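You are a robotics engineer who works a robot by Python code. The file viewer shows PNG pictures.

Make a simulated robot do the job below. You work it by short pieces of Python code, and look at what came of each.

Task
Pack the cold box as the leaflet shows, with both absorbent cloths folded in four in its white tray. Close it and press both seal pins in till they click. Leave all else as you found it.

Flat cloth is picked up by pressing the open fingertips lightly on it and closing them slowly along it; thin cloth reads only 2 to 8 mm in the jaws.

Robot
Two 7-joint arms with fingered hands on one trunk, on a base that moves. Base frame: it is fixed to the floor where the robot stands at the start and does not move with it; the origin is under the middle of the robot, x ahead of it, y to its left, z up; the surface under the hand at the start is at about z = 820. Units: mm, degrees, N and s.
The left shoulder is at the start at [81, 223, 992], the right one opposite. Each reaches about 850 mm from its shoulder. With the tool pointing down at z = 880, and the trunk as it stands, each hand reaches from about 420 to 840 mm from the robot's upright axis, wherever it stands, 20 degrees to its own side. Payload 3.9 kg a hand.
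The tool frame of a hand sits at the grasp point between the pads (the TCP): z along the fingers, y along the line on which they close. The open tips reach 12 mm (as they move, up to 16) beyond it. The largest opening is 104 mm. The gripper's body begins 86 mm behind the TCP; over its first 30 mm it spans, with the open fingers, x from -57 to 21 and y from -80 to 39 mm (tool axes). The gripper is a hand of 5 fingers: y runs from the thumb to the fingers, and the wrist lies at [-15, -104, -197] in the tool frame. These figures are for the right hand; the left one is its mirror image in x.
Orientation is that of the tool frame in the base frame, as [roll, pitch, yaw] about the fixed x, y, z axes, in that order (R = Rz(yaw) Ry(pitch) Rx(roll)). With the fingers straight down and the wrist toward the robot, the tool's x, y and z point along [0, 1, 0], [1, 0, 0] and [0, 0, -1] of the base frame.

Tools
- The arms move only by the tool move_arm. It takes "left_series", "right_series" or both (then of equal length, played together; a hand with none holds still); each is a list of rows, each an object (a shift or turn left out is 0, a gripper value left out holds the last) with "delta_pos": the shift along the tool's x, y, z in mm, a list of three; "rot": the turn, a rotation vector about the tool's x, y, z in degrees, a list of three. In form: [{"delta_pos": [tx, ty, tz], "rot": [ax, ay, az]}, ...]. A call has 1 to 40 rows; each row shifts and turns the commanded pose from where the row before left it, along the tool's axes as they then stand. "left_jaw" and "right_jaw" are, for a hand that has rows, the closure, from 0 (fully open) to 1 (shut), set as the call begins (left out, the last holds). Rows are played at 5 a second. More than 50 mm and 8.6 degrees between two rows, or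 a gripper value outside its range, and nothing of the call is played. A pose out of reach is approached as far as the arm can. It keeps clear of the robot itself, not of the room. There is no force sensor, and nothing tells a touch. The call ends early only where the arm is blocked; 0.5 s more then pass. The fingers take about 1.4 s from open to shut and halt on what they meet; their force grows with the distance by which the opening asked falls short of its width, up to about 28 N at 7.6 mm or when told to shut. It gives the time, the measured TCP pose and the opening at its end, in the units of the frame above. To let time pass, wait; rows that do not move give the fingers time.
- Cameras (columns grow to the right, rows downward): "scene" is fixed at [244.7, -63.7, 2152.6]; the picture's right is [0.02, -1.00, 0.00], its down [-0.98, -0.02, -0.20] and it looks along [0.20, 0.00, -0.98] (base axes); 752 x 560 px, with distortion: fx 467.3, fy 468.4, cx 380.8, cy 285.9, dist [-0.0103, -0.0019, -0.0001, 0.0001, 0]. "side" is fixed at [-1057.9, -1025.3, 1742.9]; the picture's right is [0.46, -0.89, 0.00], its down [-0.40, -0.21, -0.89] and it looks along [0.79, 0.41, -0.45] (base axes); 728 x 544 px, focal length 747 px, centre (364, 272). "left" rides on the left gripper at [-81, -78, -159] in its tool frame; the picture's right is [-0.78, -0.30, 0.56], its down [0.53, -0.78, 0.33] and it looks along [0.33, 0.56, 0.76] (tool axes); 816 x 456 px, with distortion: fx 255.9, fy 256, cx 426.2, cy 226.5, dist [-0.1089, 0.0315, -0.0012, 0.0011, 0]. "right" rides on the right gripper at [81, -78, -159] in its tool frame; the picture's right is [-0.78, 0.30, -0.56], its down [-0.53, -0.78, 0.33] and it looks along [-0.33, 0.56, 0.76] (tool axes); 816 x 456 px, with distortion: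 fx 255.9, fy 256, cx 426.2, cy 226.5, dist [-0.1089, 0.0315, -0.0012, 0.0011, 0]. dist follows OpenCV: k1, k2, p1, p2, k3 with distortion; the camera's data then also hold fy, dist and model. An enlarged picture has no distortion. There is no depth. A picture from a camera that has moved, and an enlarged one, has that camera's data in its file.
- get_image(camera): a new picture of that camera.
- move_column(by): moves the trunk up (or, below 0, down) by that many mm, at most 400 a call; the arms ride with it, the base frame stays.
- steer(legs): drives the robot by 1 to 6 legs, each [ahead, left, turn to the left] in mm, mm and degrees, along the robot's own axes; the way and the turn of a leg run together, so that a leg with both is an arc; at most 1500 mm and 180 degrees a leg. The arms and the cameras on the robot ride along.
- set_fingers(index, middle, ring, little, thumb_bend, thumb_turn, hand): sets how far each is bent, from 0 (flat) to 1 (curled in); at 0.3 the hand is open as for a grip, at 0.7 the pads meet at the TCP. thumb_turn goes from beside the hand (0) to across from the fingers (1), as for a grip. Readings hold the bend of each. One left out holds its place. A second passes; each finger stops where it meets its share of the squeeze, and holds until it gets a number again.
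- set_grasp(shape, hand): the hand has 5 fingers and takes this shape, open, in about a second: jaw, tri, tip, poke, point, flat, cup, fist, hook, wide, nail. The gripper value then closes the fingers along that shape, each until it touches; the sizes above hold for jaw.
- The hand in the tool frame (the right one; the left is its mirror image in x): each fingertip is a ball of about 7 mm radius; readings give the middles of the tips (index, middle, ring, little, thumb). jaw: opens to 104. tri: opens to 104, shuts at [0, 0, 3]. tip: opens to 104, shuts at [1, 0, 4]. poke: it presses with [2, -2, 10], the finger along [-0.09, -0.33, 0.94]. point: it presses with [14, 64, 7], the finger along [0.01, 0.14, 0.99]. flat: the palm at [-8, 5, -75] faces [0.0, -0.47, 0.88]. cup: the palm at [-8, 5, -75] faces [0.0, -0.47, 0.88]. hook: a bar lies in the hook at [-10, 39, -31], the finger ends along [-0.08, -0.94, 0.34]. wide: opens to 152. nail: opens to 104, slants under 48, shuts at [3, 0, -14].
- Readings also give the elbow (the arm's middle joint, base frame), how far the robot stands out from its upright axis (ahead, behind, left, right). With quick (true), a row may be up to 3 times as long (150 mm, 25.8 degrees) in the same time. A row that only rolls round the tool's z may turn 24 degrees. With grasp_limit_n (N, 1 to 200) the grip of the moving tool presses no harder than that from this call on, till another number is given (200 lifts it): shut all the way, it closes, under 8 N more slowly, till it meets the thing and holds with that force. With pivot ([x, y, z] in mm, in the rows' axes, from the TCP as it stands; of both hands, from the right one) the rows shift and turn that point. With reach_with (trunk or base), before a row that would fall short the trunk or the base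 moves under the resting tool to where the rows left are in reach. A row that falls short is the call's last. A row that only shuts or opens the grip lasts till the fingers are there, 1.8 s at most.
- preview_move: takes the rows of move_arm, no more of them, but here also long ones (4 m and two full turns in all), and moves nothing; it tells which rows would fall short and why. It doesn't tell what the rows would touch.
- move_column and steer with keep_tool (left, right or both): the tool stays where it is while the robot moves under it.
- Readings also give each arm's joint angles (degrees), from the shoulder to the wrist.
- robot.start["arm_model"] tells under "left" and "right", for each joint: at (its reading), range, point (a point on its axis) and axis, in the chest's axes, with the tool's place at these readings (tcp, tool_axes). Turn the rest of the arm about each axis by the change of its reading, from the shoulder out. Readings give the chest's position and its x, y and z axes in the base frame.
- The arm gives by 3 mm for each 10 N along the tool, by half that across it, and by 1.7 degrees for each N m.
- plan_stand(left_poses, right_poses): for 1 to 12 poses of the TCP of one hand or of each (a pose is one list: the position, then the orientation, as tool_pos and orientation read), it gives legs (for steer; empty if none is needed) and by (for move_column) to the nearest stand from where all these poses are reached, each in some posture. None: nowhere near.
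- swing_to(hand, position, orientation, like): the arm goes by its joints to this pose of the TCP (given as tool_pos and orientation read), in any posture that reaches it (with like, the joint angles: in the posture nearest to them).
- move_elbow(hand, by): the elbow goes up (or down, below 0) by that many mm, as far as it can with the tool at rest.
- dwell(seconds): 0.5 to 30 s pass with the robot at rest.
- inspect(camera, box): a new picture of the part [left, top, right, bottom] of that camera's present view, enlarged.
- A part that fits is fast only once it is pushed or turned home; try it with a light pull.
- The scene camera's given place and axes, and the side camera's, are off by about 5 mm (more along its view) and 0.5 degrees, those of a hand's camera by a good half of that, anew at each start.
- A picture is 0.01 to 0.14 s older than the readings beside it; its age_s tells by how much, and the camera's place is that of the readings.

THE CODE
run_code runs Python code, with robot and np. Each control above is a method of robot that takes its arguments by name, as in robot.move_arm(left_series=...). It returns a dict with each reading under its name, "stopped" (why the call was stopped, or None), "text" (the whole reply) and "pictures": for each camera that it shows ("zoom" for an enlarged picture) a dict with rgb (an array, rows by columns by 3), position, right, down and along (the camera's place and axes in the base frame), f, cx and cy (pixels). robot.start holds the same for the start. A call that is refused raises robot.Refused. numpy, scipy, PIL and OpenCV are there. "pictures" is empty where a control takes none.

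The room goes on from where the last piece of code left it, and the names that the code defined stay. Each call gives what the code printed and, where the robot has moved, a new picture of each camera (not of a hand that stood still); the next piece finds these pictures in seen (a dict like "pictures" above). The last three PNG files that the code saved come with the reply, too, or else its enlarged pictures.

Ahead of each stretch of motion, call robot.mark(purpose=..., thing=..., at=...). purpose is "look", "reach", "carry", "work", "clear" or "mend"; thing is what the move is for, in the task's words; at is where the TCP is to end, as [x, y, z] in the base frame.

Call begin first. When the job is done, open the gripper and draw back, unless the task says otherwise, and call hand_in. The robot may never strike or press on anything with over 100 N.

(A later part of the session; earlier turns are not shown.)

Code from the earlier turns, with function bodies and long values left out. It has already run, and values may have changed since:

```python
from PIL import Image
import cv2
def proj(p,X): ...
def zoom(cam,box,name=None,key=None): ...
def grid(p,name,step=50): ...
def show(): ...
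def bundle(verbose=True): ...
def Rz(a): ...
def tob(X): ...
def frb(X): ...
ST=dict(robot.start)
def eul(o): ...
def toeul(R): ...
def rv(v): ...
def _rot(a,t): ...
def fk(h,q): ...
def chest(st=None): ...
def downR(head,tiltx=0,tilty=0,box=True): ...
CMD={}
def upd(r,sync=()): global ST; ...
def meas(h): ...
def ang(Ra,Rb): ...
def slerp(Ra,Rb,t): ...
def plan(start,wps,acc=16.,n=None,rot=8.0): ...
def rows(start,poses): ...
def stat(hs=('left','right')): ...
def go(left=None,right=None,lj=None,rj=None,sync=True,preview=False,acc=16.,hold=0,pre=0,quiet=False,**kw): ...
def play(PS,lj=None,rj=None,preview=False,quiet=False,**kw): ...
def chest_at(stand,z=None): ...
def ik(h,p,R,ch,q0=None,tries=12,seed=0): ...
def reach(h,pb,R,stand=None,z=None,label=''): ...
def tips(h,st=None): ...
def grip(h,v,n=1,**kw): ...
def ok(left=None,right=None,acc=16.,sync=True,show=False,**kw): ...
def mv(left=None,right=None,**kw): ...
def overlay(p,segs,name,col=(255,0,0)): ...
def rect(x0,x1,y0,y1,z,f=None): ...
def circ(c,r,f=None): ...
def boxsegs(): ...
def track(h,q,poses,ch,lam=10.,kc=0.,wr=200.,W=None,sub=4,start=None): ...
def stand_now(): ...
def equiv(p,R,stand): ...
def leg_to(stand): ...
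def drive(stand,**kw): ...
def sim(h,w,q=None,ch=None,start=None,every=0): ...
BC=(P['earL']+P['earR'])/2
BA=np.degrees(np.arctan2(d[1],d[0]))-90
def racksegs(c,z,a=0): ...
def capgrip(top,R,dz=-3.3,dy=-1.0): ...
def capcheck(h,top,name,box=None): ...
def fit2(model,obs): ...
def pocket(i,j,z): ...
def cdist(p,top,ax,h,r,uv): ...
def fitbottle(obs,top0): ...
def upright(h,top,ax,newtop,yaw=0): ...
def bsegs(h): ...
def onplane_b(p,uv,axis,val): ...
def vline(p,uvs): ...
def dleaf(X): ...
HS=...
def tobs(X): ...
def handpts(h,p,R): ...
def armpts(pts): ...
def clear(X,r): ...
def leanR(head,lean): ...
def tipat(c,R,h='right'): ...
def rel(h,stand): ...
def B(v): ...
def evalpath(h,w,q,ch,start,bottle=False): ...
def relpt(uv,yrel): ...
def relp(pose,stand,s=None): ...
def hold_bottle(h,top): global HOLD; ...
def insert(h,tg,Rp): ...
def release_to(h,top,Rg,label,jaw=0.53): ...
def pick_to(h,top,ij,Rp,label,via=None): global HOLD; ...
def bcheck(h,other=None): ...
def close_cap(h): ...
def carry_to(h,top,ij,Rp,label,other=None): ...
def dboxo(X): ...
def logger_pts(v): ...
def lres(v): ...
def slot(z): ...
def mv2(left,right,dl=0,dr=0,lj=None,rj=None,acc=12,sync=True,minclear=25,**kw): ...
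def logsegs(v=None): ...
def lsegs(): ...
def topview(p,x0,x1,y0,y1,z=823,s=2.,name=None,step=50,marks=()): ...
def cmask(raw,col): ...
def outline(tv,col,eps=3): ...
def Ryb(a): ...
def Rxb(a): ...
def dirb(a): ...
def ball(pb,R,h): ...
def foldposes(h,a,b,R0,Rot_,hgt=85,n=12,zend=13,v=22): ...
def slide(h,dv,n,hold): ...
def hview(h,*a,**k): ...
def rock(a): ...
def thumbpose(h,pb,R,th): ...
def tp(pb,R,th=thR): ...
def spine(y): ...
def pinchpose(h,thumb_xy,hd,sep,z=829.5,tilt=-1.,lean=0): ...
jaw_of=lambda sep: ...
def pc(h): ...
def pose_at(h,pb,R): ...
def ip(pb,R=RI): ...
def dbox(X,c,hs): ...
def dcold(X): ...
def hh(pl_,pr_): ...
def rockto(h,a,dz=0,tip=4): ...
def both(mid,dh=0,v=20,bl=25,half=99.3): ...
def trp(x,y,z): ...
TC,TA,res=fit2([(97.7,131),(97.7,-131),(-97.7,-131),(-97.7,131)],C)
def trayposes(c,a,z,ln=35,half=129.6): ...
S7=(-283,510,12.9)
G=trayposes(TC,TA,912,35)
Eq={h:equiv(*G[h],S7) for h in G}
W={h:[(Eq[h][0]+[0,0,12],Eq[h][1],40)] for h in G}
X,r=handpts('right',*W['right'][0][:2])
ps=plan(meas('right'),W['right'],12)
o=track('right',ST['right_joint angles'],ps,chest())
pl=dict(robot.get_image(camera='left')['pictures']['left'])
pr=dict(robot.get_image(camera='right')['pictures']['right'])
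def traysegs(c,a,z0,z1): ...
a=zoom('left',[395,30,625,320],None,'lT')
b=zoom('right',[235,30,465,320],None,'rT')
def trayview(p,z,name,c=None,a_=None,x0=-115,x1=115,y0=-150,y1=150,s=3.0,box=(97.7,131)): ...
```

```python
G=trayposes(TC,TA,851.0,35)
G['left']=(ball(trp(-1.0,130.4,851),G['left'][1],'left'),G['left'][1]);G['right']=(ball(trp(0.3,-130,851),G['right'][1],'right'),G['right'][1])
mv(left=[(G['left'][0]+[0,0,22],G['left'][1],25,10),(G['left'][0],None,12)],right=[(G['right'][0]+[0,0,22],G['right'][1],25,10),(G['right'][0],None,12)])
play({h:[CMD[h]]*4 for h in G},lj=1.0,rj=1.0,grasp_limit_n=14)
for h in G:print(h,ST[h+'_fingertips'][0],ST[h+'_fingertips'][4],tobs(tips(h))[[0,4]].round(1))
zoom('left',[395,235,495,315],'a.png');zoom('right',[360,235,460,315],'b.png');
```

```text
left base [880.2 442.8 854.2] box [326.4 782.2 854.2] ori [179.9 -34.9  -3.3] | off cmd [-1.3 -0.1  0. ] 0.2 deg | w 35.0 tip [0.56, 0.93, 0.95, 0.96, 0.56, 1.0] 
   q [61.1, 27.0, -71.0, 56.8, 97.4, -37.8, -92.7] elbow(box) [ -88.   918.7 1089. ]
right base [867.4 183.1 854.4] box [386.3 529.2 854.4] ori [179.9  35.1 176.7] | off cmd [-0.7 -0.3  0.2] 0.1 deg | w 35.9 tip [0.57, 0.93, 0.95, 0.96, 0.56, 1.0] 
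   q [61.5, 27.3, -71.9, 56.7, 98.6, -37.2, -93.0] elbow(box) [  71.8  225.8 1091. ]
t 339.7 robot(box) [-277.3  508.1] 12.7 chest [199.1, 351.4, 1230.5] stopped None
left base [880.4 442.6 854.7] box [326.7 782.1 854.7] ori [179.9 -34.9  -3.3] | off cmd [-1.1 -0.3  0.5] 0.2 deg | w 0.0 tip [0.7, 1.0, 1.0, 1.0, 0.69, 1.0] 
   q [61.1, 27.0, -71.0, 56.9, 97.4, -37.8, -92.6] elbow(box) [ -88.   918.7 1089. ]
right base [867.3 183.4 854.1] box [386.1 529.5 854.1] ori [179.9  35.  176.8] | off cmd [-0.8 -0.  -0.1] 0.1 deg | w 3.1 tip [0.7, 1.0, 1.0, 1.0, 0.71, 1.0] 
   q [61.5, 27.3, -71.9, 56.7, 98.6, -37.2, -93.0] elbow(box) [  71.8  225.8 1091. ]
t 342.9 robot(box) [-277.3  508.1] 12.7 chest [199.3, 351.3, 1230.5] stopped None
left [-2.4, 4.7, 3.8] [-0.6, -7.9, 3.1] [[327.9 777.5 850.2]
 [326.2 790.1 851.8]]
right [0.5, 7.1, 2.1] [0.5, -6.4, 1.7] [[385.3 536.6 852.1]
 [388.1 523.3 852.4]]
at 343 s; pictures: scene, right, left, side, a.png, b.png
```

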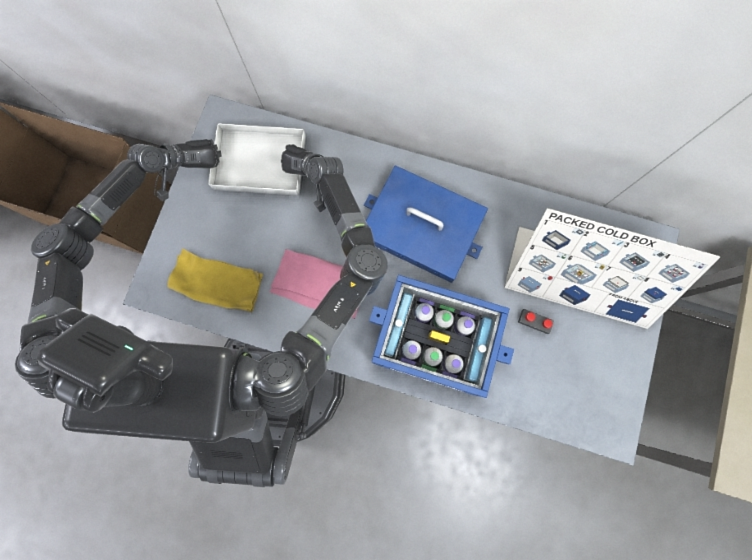

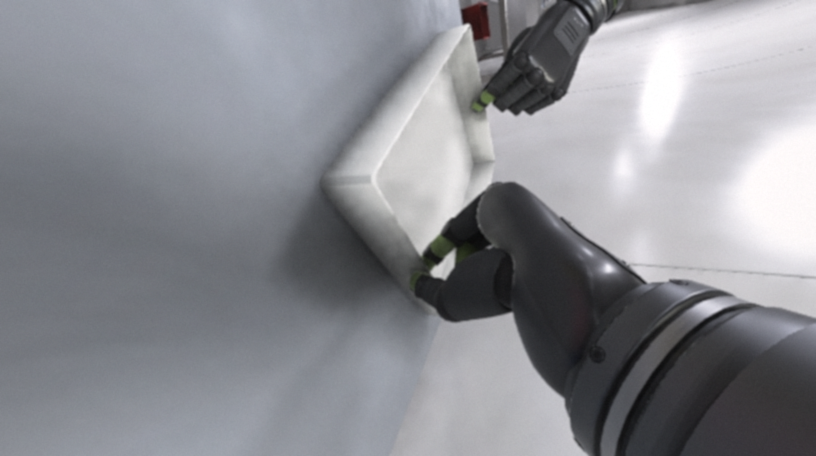

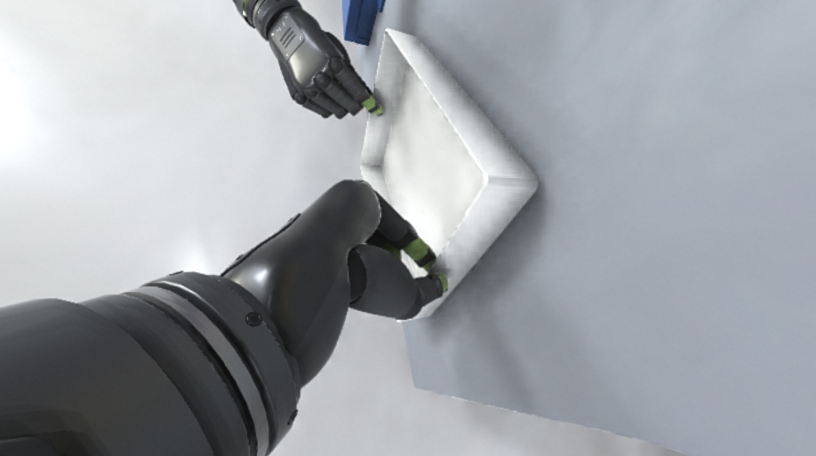

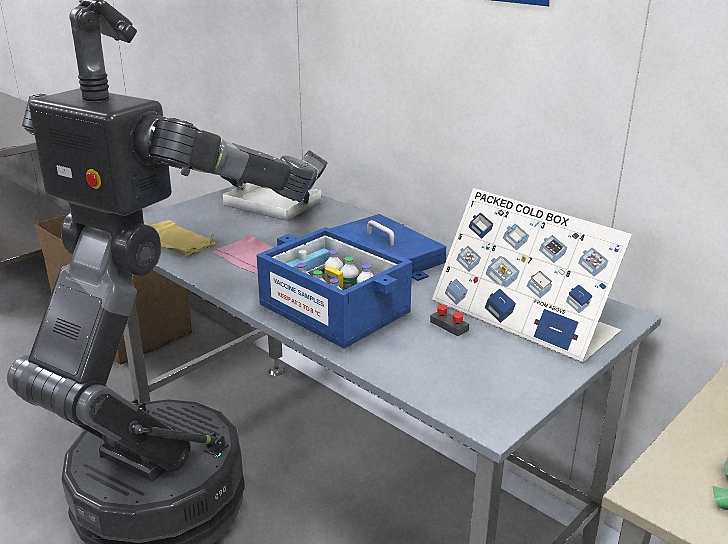

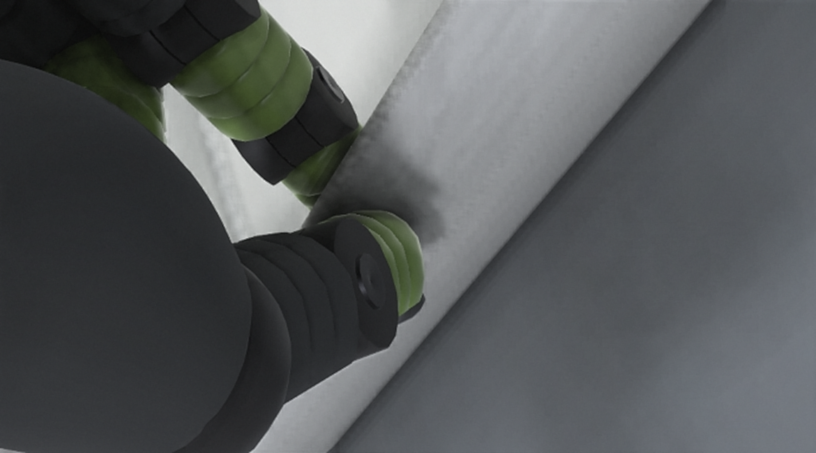

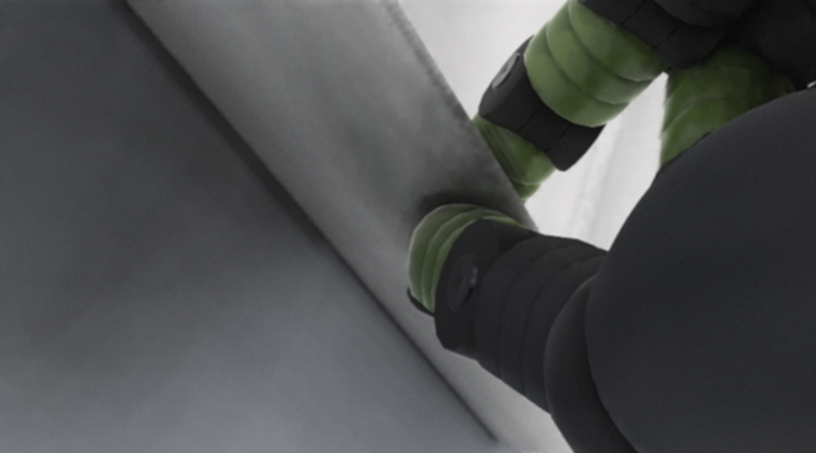

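```python
SB=(-470,130,0)
G0={h:meas(h) for h in G}
robot.mark(purpose='carry',thing='white tray',at=[float(x) for x in trayposes((0,0),0,978.5,35)['right'][0]])
d=B(Rz(TA)@[-12,0,0])+[0,0,40]
mv(left=[(G0['left'][0]+[0,0,12],None,8,8),(G0['left'][0]+d,None,16)],right=[(G0['right'][0]+[0,0,12],None,8,8),(G0['right'][0]+d,None,16)],acc=8)
for h in G:print(h,ST[h+'_fingertips'][0],ST[h+'_fingertips'][4])
c2=TC+(Rz(TA)@[-12,0,0])[:2]
a=zoom('left',[340,10,560,330],None,'lT');b=zoom('right',[300,10,520,330],None,'rT')
overlay(a,traysegs(c2,TA,861.5,901.5),'a.png');overlay(b,traysegs(c2,TA,861.5,901.5),'b.png')
```

```text
left base [868.5 443.3 895. ] box [315.  779.5 895. ] ori [179.9 -35.   -3.3] | off cmd [0.1 0.  0.3] 0.1 deg | w 0.0 tip [0.7, 1.0, 1.0, 1.0, 0.69, 1.0] 
   q [65.0, 32.0, -74.3, 66.7, 94.5, -38.1, -82.7] elbow(box) [ -96.2  943.4 1111. ]
right base [855.2 184.1 894.7] box [374.3 526.8 894.7] ori [179.9  35.1 176.7] | off cmd [-0.1  0.   0.6] 0.1 deg | w 3.7 tip [0.7, 1.0, 1.0, 1.0, 0.69, 1.0] 
   q [65.6, 32.4, -75.6, 66.7, 95.5, -37.3, -82.8] elbow(box) [  75.2  199.7 1114. ]
t 344.3 robot(box) [-277.3  508.1] 12.7 chest [199.2, 351.3, 1230.3] stopped None
left [-2.4, 4.7, 3.8] [-0.6, -7.9, 3.1]
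right [1.7, 6.9, 2.5] [0.5, -6.4, 1.7]
at 344 s; pictures: scene, right, left, side, a.png, b.png
```

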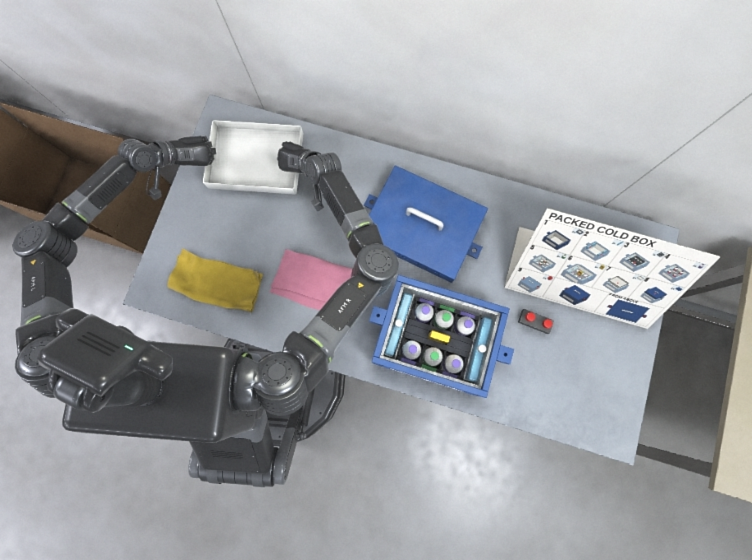

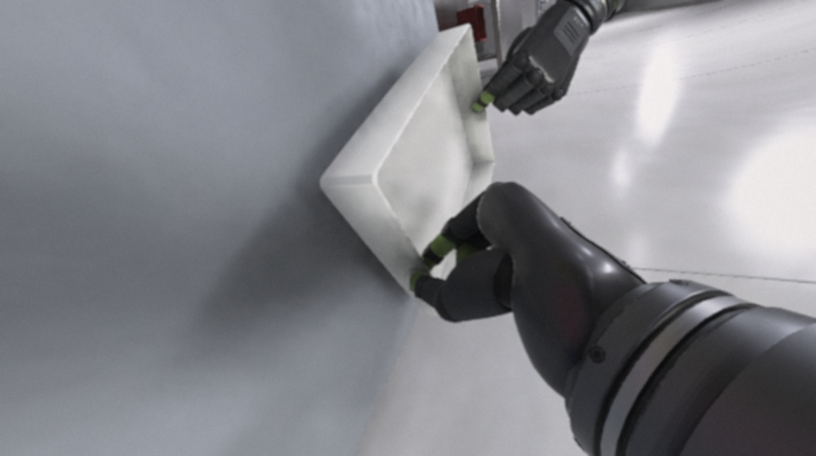

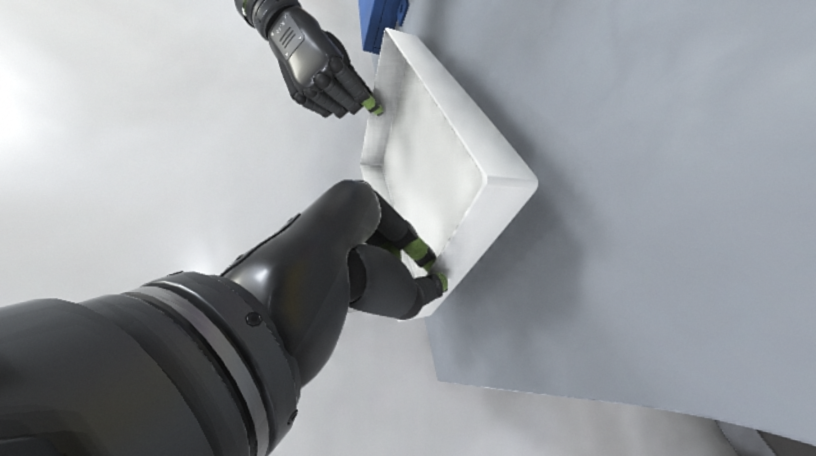

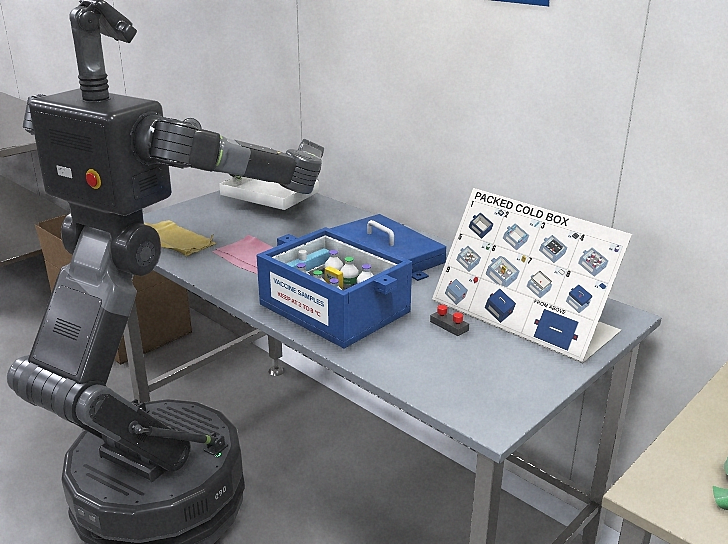

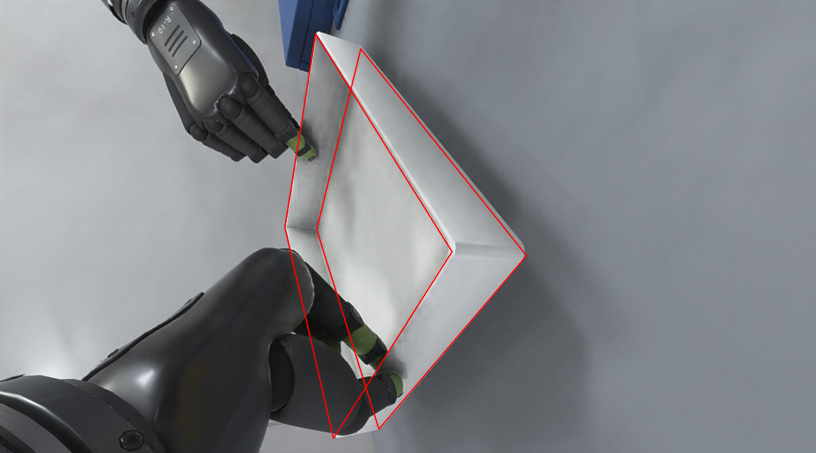

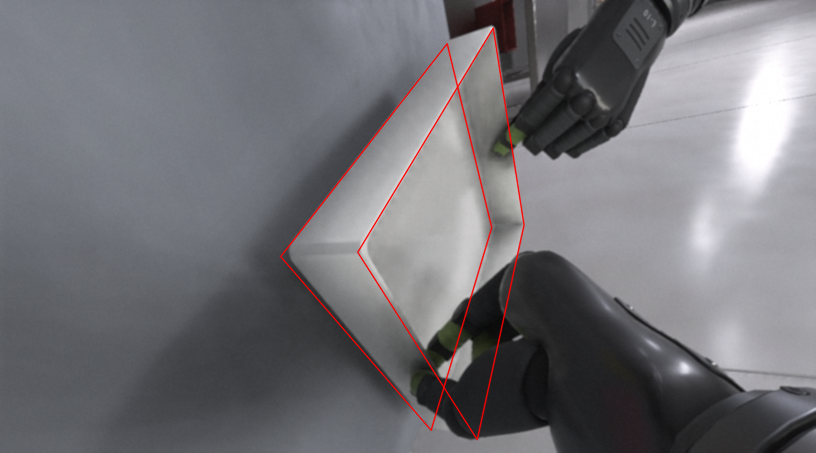

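```python
def trayhands(c,a,zb,rx=0,ry=0):
    "hand poses for the tray's bottom centre at (c,zb), turned a"
    Q=Rxb(rx)@Ryb(ry)@Rz(a-TA);o0=frb([*TC,821.5]);o1=frb([*c,zb])
    return {h:(o1+Q@(G0[h][0]-o0),Q@G0[h][1]) for h in G0}
H=trayhands((0,0),0,992);Eq={h:equiv(*H[h],SB) for h in H}
W={h:[(meas(h)[0]+(Eq[h][0]-meas(h)[0])*[0.35,0.35,0.6],slerp(meas(h)[1],Eq[h][1],0.4),30,60),(Eq[h][0],Eq[h][1],30)] for h in H}
PS={h:plan(meas(h),W[h],7) for h in H};print([len(PS[h]) for h in H],max(abs(np.linalg.norm(a[0]-b[0])-np.linalg.norm(G0['left'][0]-G0['right'][0])) for a,b in zip(PS['left'],PS['right'])))
mv(left=W['left'],right=W['right'],acc=7,quiet=True)
print(np.linalg.norm(meas('left')[0]-meas('right')[0]),np.linalg.norm(G0['left'][0]-G0['right'][0]))
drive(SB)
for h in G:print(h,ST[h+'_fingertips'][0],ST[h+'_fingertips'][4],tob(H[h][0]))
```

```text
[13, 13] 0.04747615689251461
259.17908866264656 259.53152024368836
leg [-233.9, -355.1, -12.7]
{}
left base [ 383.8  -93.9 1024.5] box [  -1.3  128.7 1024.5] ori [180.  -35.  -16.4] | off cmd [0. 0. 0.] 0.0 deg | w 0.0 tip [0.7, 1.0, 1.0, 1.0, 0.69, 1.0] 
   q [74.5, 34.0, -77.8, 114.5, 55.7, -54.2, -17.9] elbow(box) [-182.6  525.9 1156. ]
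right base [ 312.  -343.  1024.4] box [  -1.1 -130.5 1024.4] ori [179.8  35.  163.7] | off cmd [0. 0. 0.] 0.0 deg | w 2.4 tip [0.7, 1.0, 1.0, 1.0, 0.7, 1.0] 
   q [68.6, 74.9, -70.9, 112.7, 101.4, -43.3, -72.7] elbow(box) [-356.6 -398.8 1197. ]
t 351.2 robot(box) [-467.6  130.6] 0.0 chest [-88.6, 47.5, 1229.5] stopped None
left [-2.4, 4.7, 3.8] [-0.1, -8.7, 2.5] [  -3.7  129.7 1025.2]
right [1.1, 6.9, 2.9] [0.5, -6.4, 1.7] [  -2.1 -129.8 1024.6]
at 351 s; pictures: scene, right, left, side
```

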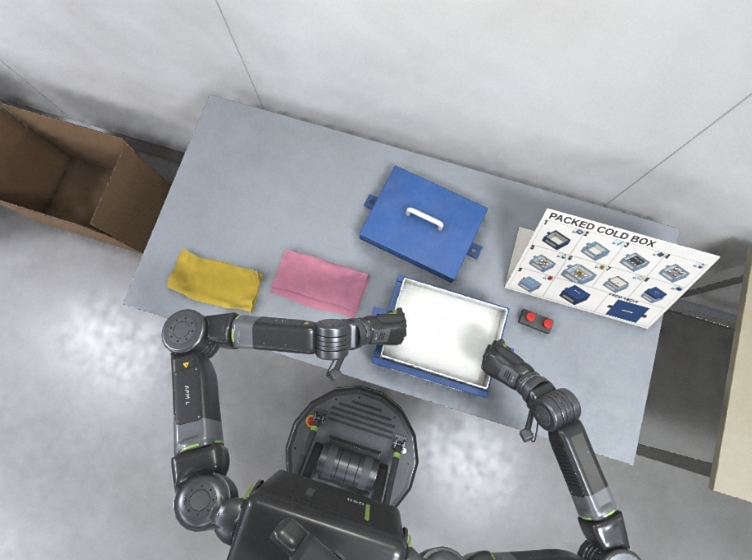

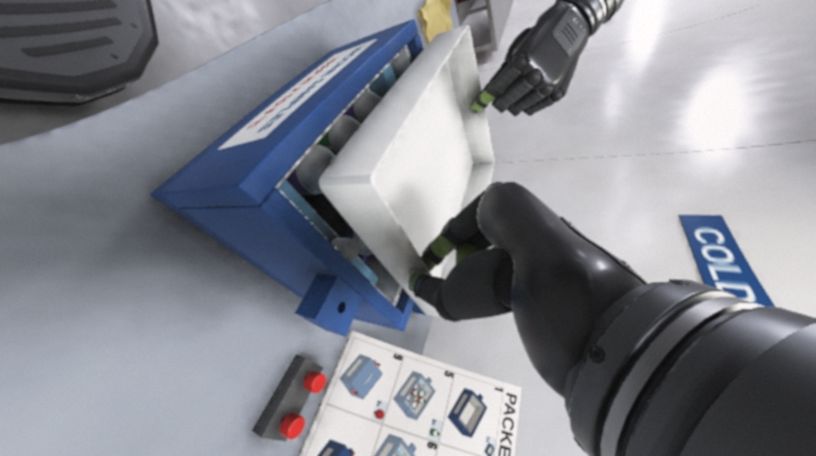

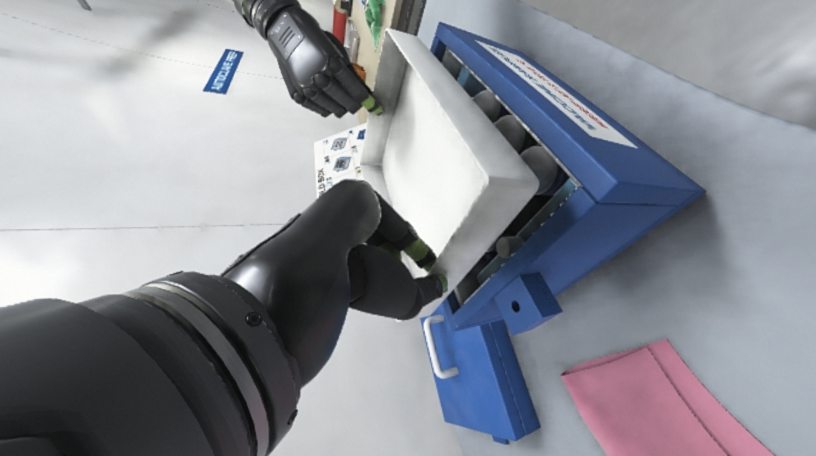

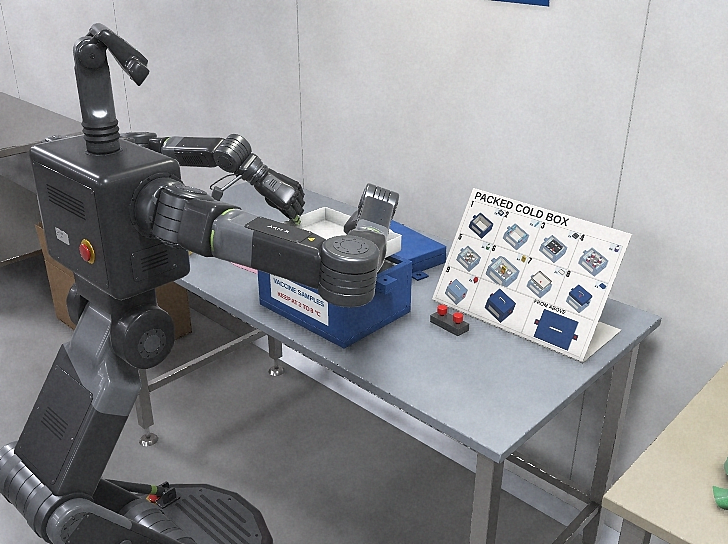

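```python
H=trayhands((0.3,0),0,967)
mv(left=[(H['left'][0],H['left'][1],12)],right=[(H['right'][0],H['right'][1],12)],acc=8)
pb=zoom('scene',[360,265,525,405],None,'sBox2')
trayview(pb,1007,'t1.png',(0,0),0,-125,125,-160,160,2.6);trayview(pb,962,'t2.png',(0,0),0,-125,125,-160,160,2.6,box=(116.5,149))
a=zoom('left',[430,110,640,340],None,'lT');b=zoom('right',[215,110,425,340],None,'rT')
segs=traysegs((0,0),0,967,1007)+[(rect(-100.4,100.4,-134,134,962),(0,255,0)),(rect(-116.5,116.5,-149,149,962),(0,255,0))]
overlay(a,segs,'a.png');overlay(b,segs,'b.png')
Image.fromarray(np.hstack([np.array(Image.open('t%d.png'%i)) for i in(1,2)])).save('c.png')
```

```text
left base [382.8 -92.5 999.7] box [ -2.7 129.8 999.7] ori [-180.   -34.9  -16.4] | off cmd [ 0.7 -0.1 -0.5] 0.2 deg | w 0.0 tip [0.7, 1.0, 1.0, 1.0, 0.69, 1.0] 
   q [71.6, 34.2, -78.9, 114.2, 52.3, -52.4, -17.7] elbow(box) [-187.   526.7 1142. ]
right base [ 312.3 -341.8  999.4] box [  -1.1 -129.3  999.4] ori [179.9  35.  163.8] | off cmd [ 0.8  0.3 -0.2] 0.1 deg | w 2.6 tip [0.7, 1.0, 1.0, 1.0, 0.7, 1.0] 
   q [65.6, 74.4, -72.0, 112.2, 100.3, -40.1, -74.2] elbow(box) [-356.8 -397.9 1191. ]
t 352.4 robot(box) [-467.6  130.6] 0.0 chest [-88.1, 48.0, 1229.5] stopped None
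at 352 s; pictures: scene, right, left, side, a.png, b.png, c.png
```

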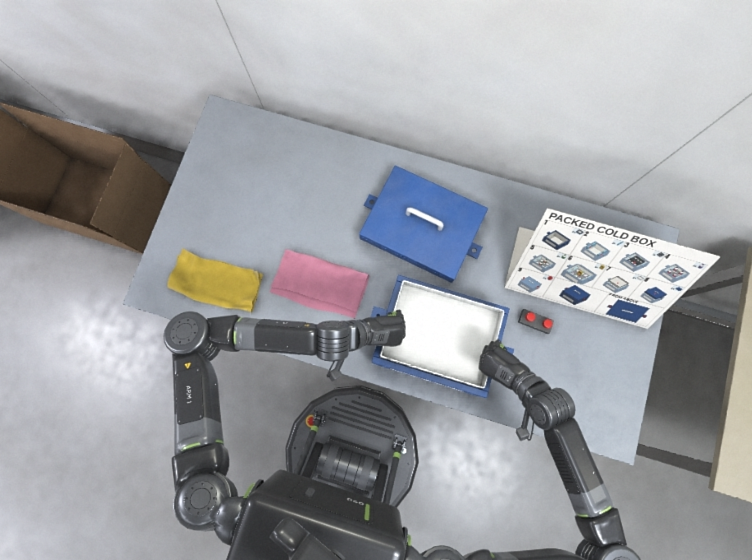

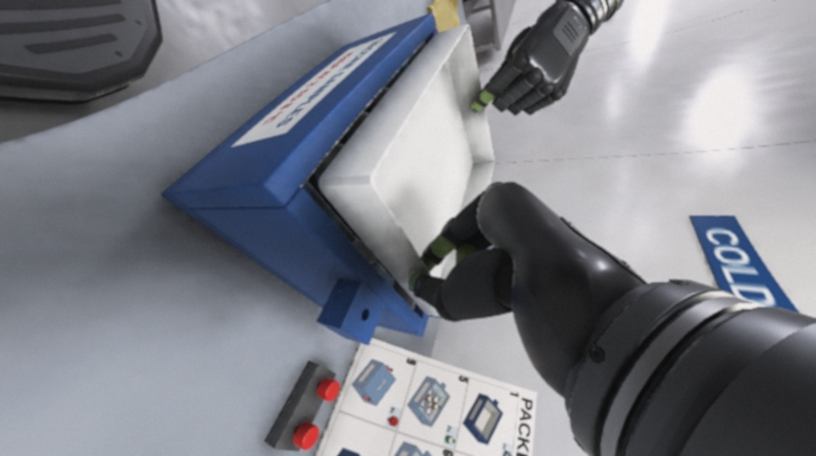

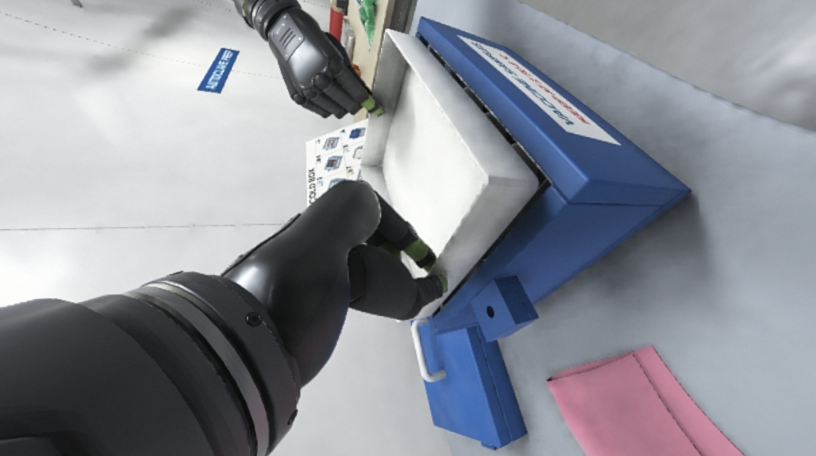

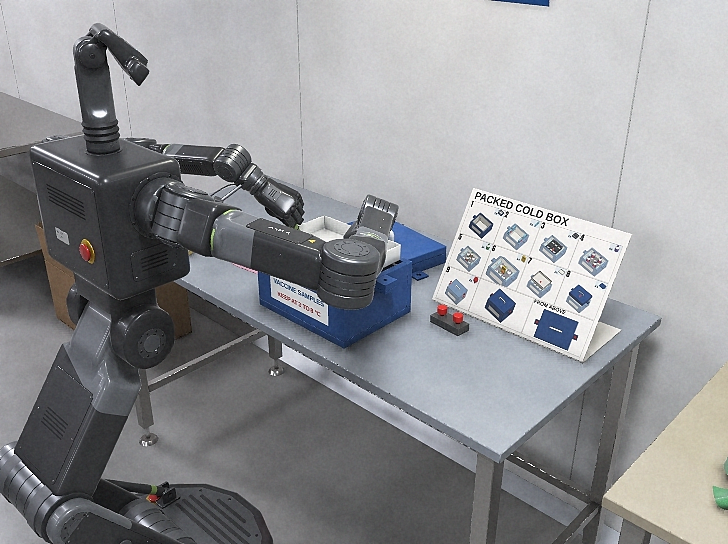

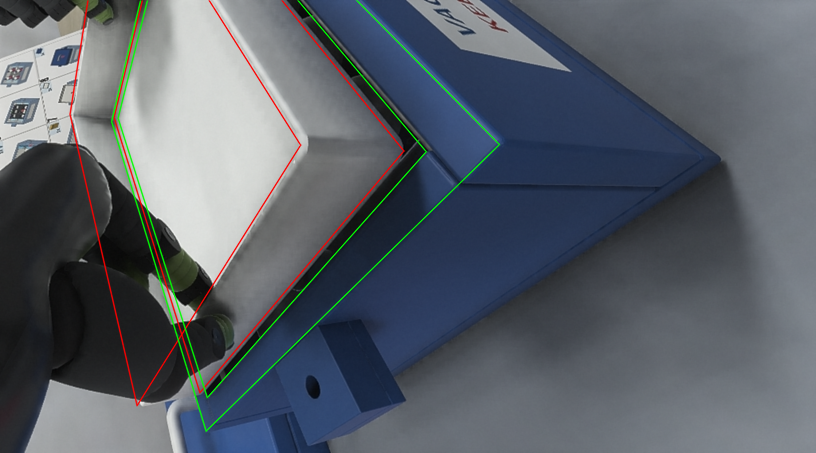

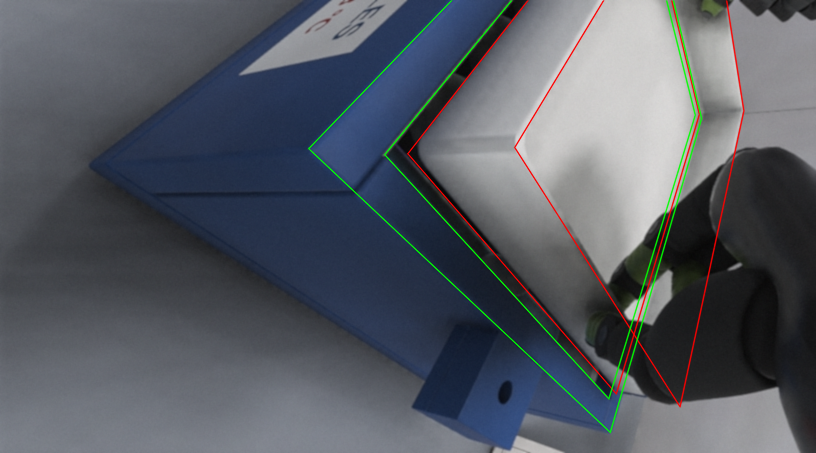

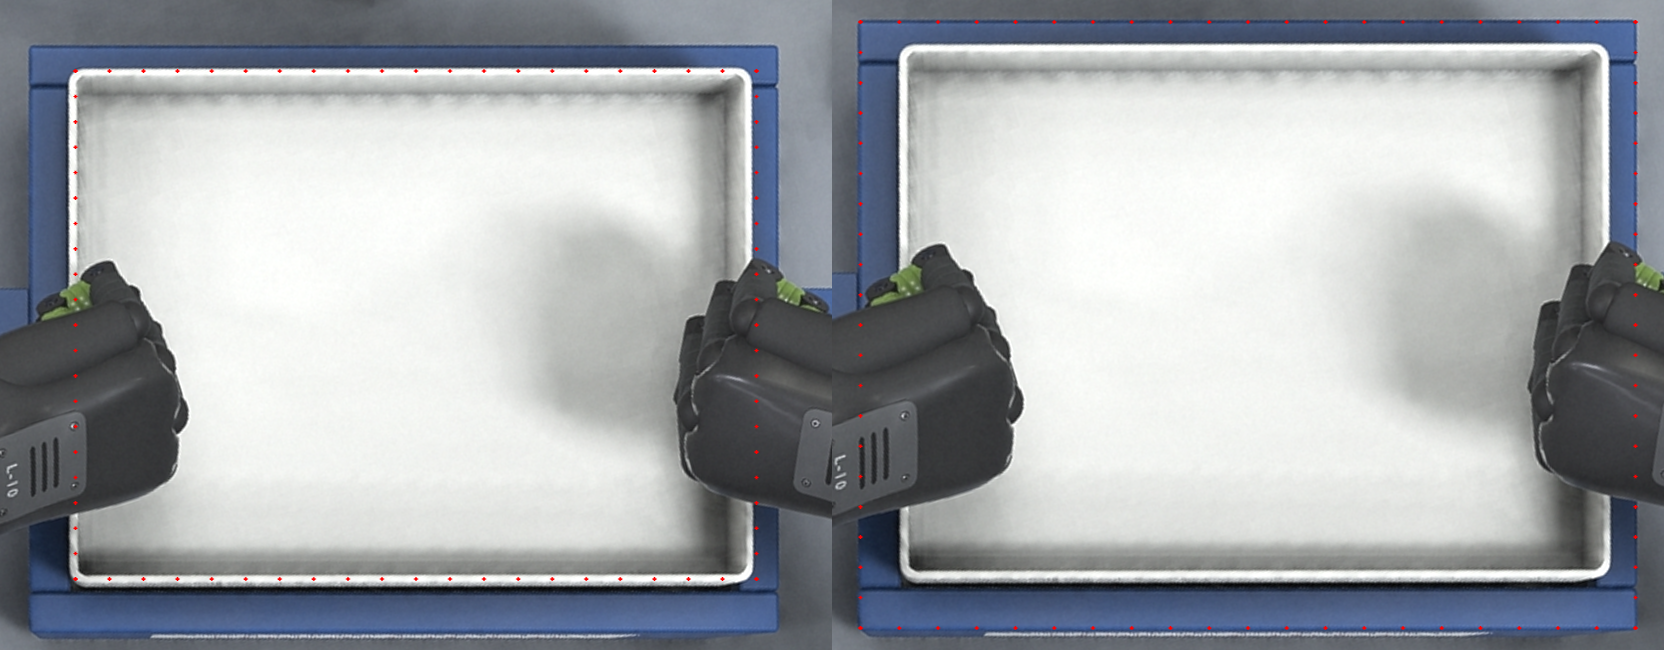

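```python
H1=trayhands((0.2,-1.7),-0.12,964);H2=trayhands((0.2,-1.7),-0.12,956)
mv(left=[(*H1['left'],4,1),(*H2['left'],3)],right=[(*H1['right'],4,1),(*H2['right'],3)],acc=4,sync=False)
a=zoom('left',[430,110,640,340],None,'lT');b=zoom('right',[215,110,425,340],None,'rT')
segs=traysegs((0,0),0,956,996)[1:]+[(rect(-100.4,100.4,-134,134,962),(0,255,0))]
overlay(a,segs,'a.png');overlay(b,segs,'b.png')
```

```text
left base [381.8 -93.7 988.7] box [ -3.3 128.4 988.7] ori [179.9 -35.  -16.3] | off cmd [ 0.   0.3 -0.5] 0.1 deg | w 0.0 tip [0.7, 1.0, 1.0, 1.0, 0.69, 1.0] 
   q [70.3, 33.9, -79.5, 113.8, 50.6, -51.5, -17.5] elbow(box) [-188.7  525.2 1135. ]
right base [ 311.1 -343.   987.9] box [  -2.  -130.7  987.9] ori [179.8  35.  163.7] | off cmd [ 0.4  0.6 -0.7] 0.1 deg | w 2.6 tip [0.7, 1.0, 1.0, 1.0, 0.7, 1.0] 
   q [64.2, 74.4, -72.5, 111.8, 100.2, -38.7, -75.5] elbow(box) [-357.8 -398.1 1188. ]
t 353.5 robot(box) [-467.6  130.6] 0.0 chest [-88.1, 48.0, 1229.5] stopped None
at 353 s; pictures: scene, right, left, side, a.png, b.png
```

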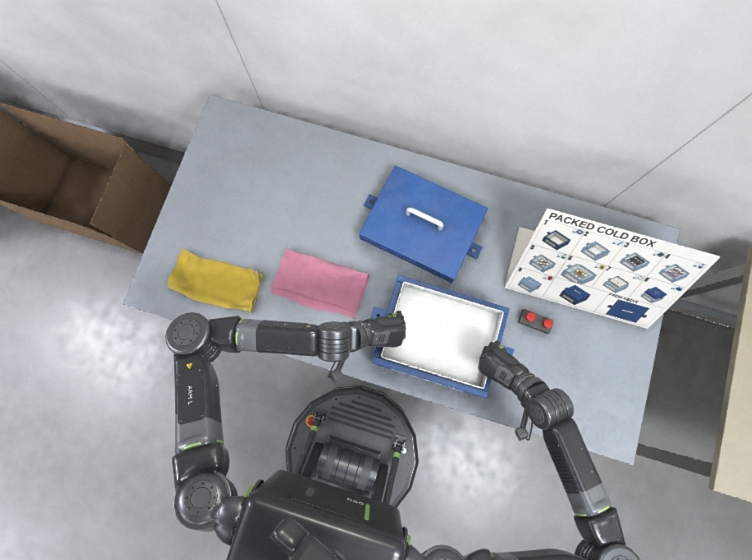

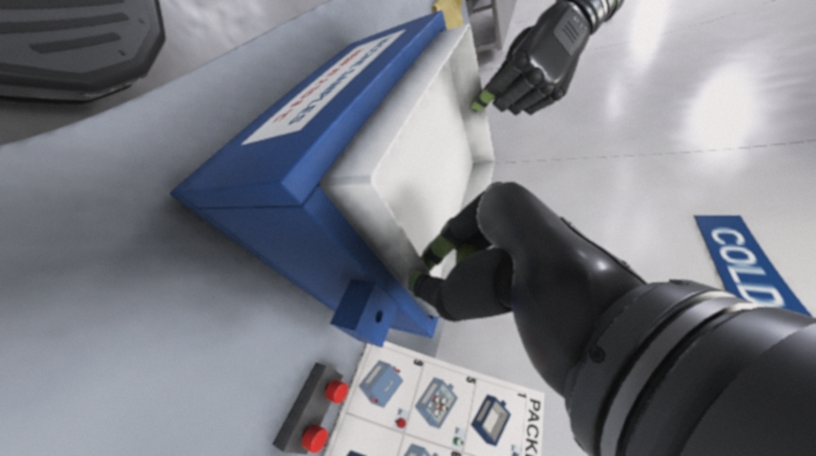

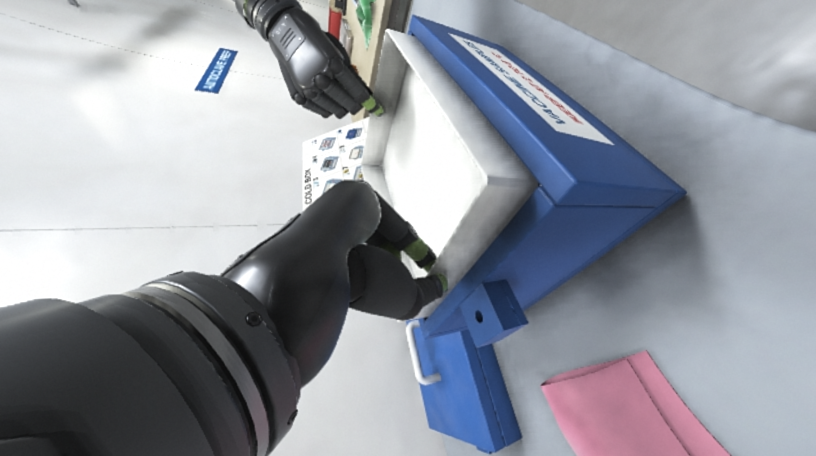

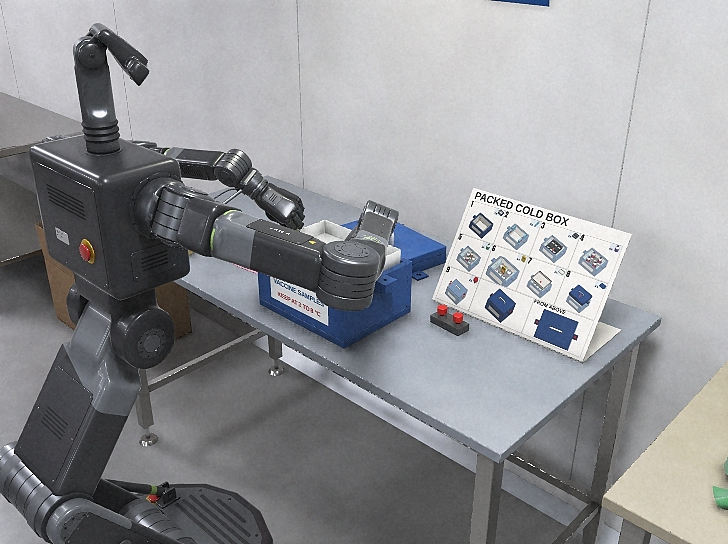

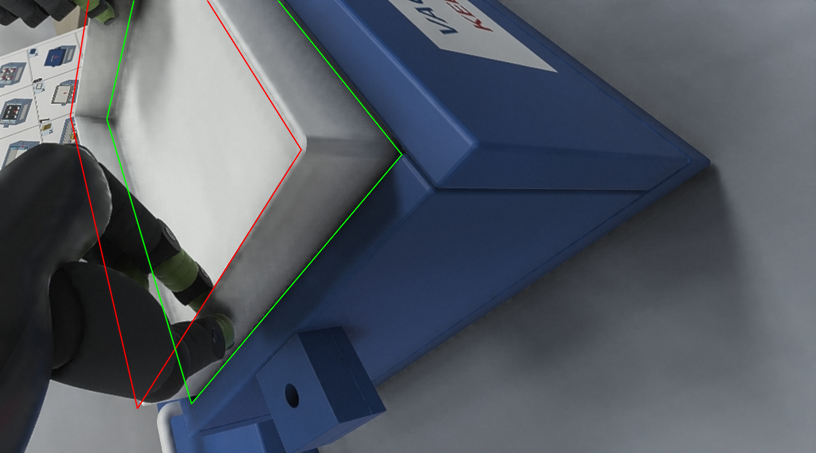

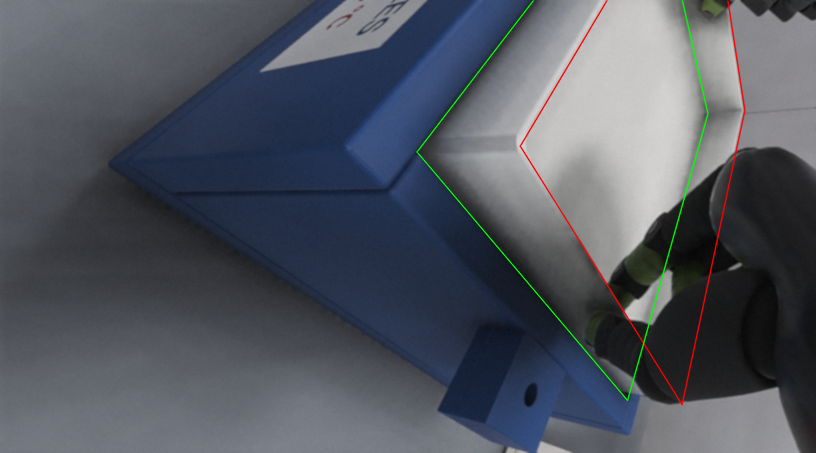

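```python
H2=trayhands((0.2,-1.7),-0.12,947.3)
mv(left=[(*H2['left'],3)],right=[(*H2['right'],3)],acc=4,sync=False)
for h in G:print(h,ST[h+'_fingertips'][0],ST[h+'_fingertips'][4],tobs(tips(h))[[0,4]].round(1))
```

```text
left base [381.6 -93.5 982.3] box [ -3.6 128.5 982.3] ori [179.9 -35.1 -16.3] | off cmd [-0.2  0.5  1.8] 0.2 deg | w 0.0 tip [0.7, 1.0, 1.0, 1.0, 0.69, 1.0] 
   q [69.4, 33.9, -79.8, 113.4, 49.7, -50.8, -17.7] elbow(box) [-190.6  524.7 1131. ]
right base [ 310.6 -342.9  982. ] box [  -2.5 -130.8  982. ] ori [179.8  35.3 163.7] | off cmd [-0.1  0.7  2.1] 0.3 deg | w 2.4 tip [0.7, 1.0, 1.0, 1.0, 0.7, 1.0] 
   q [63.3, 74.3, -72.7, 111.5, 100.0, -37.6, -76.2] elbow(box) [-357.8 -398.1 1186. ]
t 354.6 robot(box) [-467.6  130.6] 0.0 chest [-89.0, 48.4, 1229.6] stopped None
left [-2.4, 4.7, 3.8] [0.6, -7.9, 1.9] [[ -3.4 123.8 977.8]
 [ -1.9 136.4 981.1]]
right [2.1, 6.1, 2.7] [0.5, -6.4, 1.7] [[  -2.6 -124.7  978.6]
 [  -1.9 -137.2  980.3]]
at 355 s; pictures: scene, right, left, side
```

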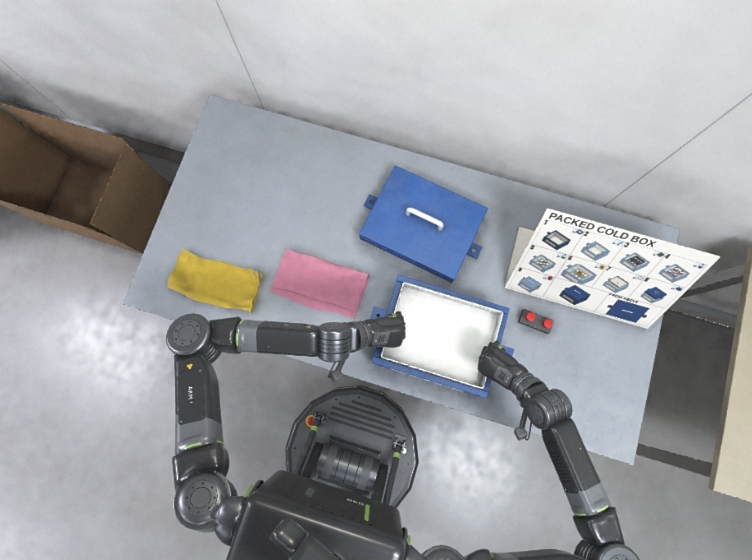

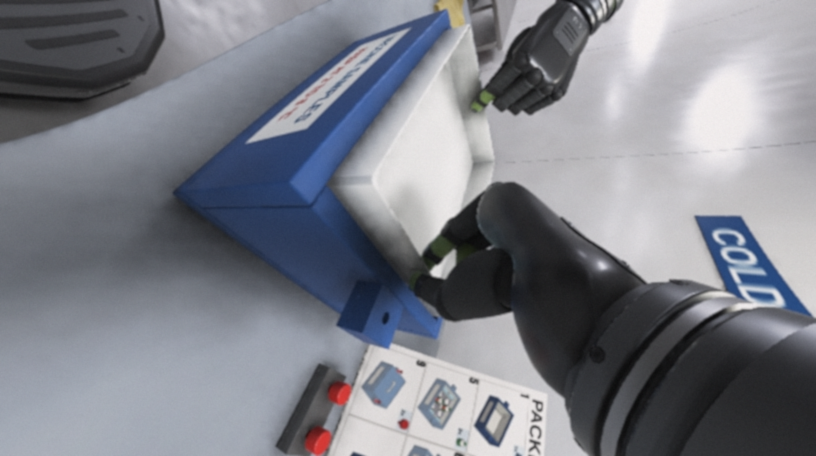

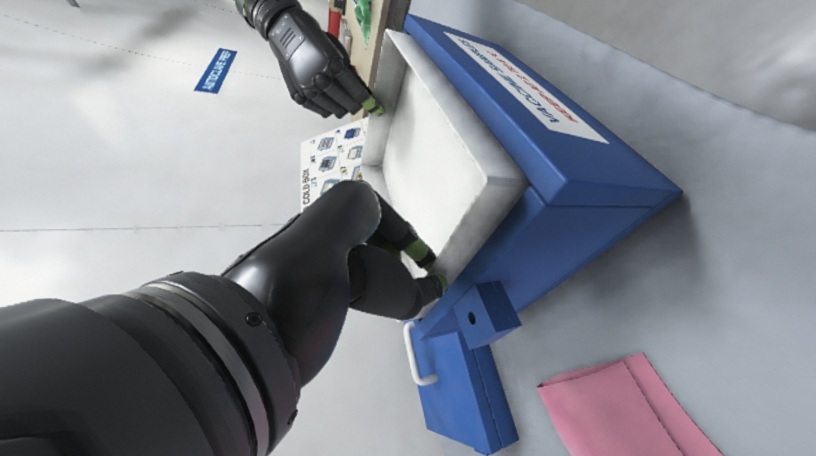

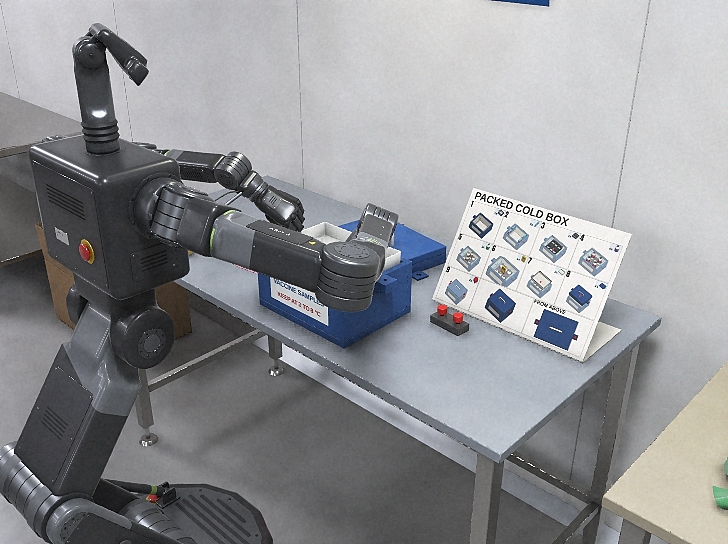

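```python
def dcold(X): return np.minimum(np.minimum(dbox(X,(0,0,892),(116.5,149,70.5)),dbox(X,(0,0,949),(21,188,14))),dbox(X,(0,0,970),(98,131,20)))
def f2(xn,xf,yc,z,hr,lr,hl,ll,tilt=0.5):
    Rr=downR(hr,tilt,lr);Rl=downR(hl,tilt,ll)
    return {'right':(ball([xn,yc,z],Rr,'right'),Rr),'left':(ball([xf,yc,z],Rl,'left'),Rl)}
for hr,lr,hl,ll in((90,-25,-90,-10),(80,-25,-90,-10),(70,-25,-90,-10),(70,-30,-80,-10),(70,-30,-90,0),(75,-30,-85,-5),(70,-35,-80,0),(80,-35,-80,-5),(65,-35,-75,-5),(70,-40,-80,0)):
    Q=f2(26,106,365,830,hr,lr,hl,ll);a_,b_=handpts('left',*Q['left']),handpts('right',*Q['right'])
    D=(np.linalg.norm(a_[0][:,None]-b_[0][None],axis=2)-a_[1][:,None]-b_[1][None]);i,j=np.unravel_index(D.argmin(),D.shape)
    print(hr,lr,hl,ll,'hh %.0f'%D.min(),i,j,'box %.0f'%(dcold(b_[0])-b_[1]).min(),'minz',(b_[0][:,2]-b_[1])[[2,7,8,9,13]].round())
```

```text
90 -25 -90 -10 hh 38 8 5 box 42 minz [886. 844. 869. 896. 916.]
80 -25 -90 -10 hh 36 8 5 box 58 minz [886. 844. 869. 896. 916.]
70 -25 -90 -10 hh 35 8 5 box 76 minz [886. 844. 869. 896. 916.]
70 -30 -80 -10 hh 32 8 5 box 85 minz [881. 843. 866. 891. 903.]
70 -30 -90 0 hh 28 8 5 box 85 minz [881. 843. 866. 891. 903.]
75 -30 -85 -5 hh 30 8 5 box 74 minz [881. 843. 866. 891. 903.]
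70 -35 -80 0 hh 25 8 5 box 94 minz [877. 842. 863. 887. 890.]
80 -35 -80 -5 hh 32 8 5 box 70 minz [877. 842. 863. 887. 890.]
65 -35 -75 -5 hh 26 8 5 box 106 minz [877. 842. 863. 887. 890.]
70 -40 -80 0 hh 29 8 5 box 104 minz [871. 840. 859. 881. 875.]
at 355 s; pictures: none, as the robot has not moved
```

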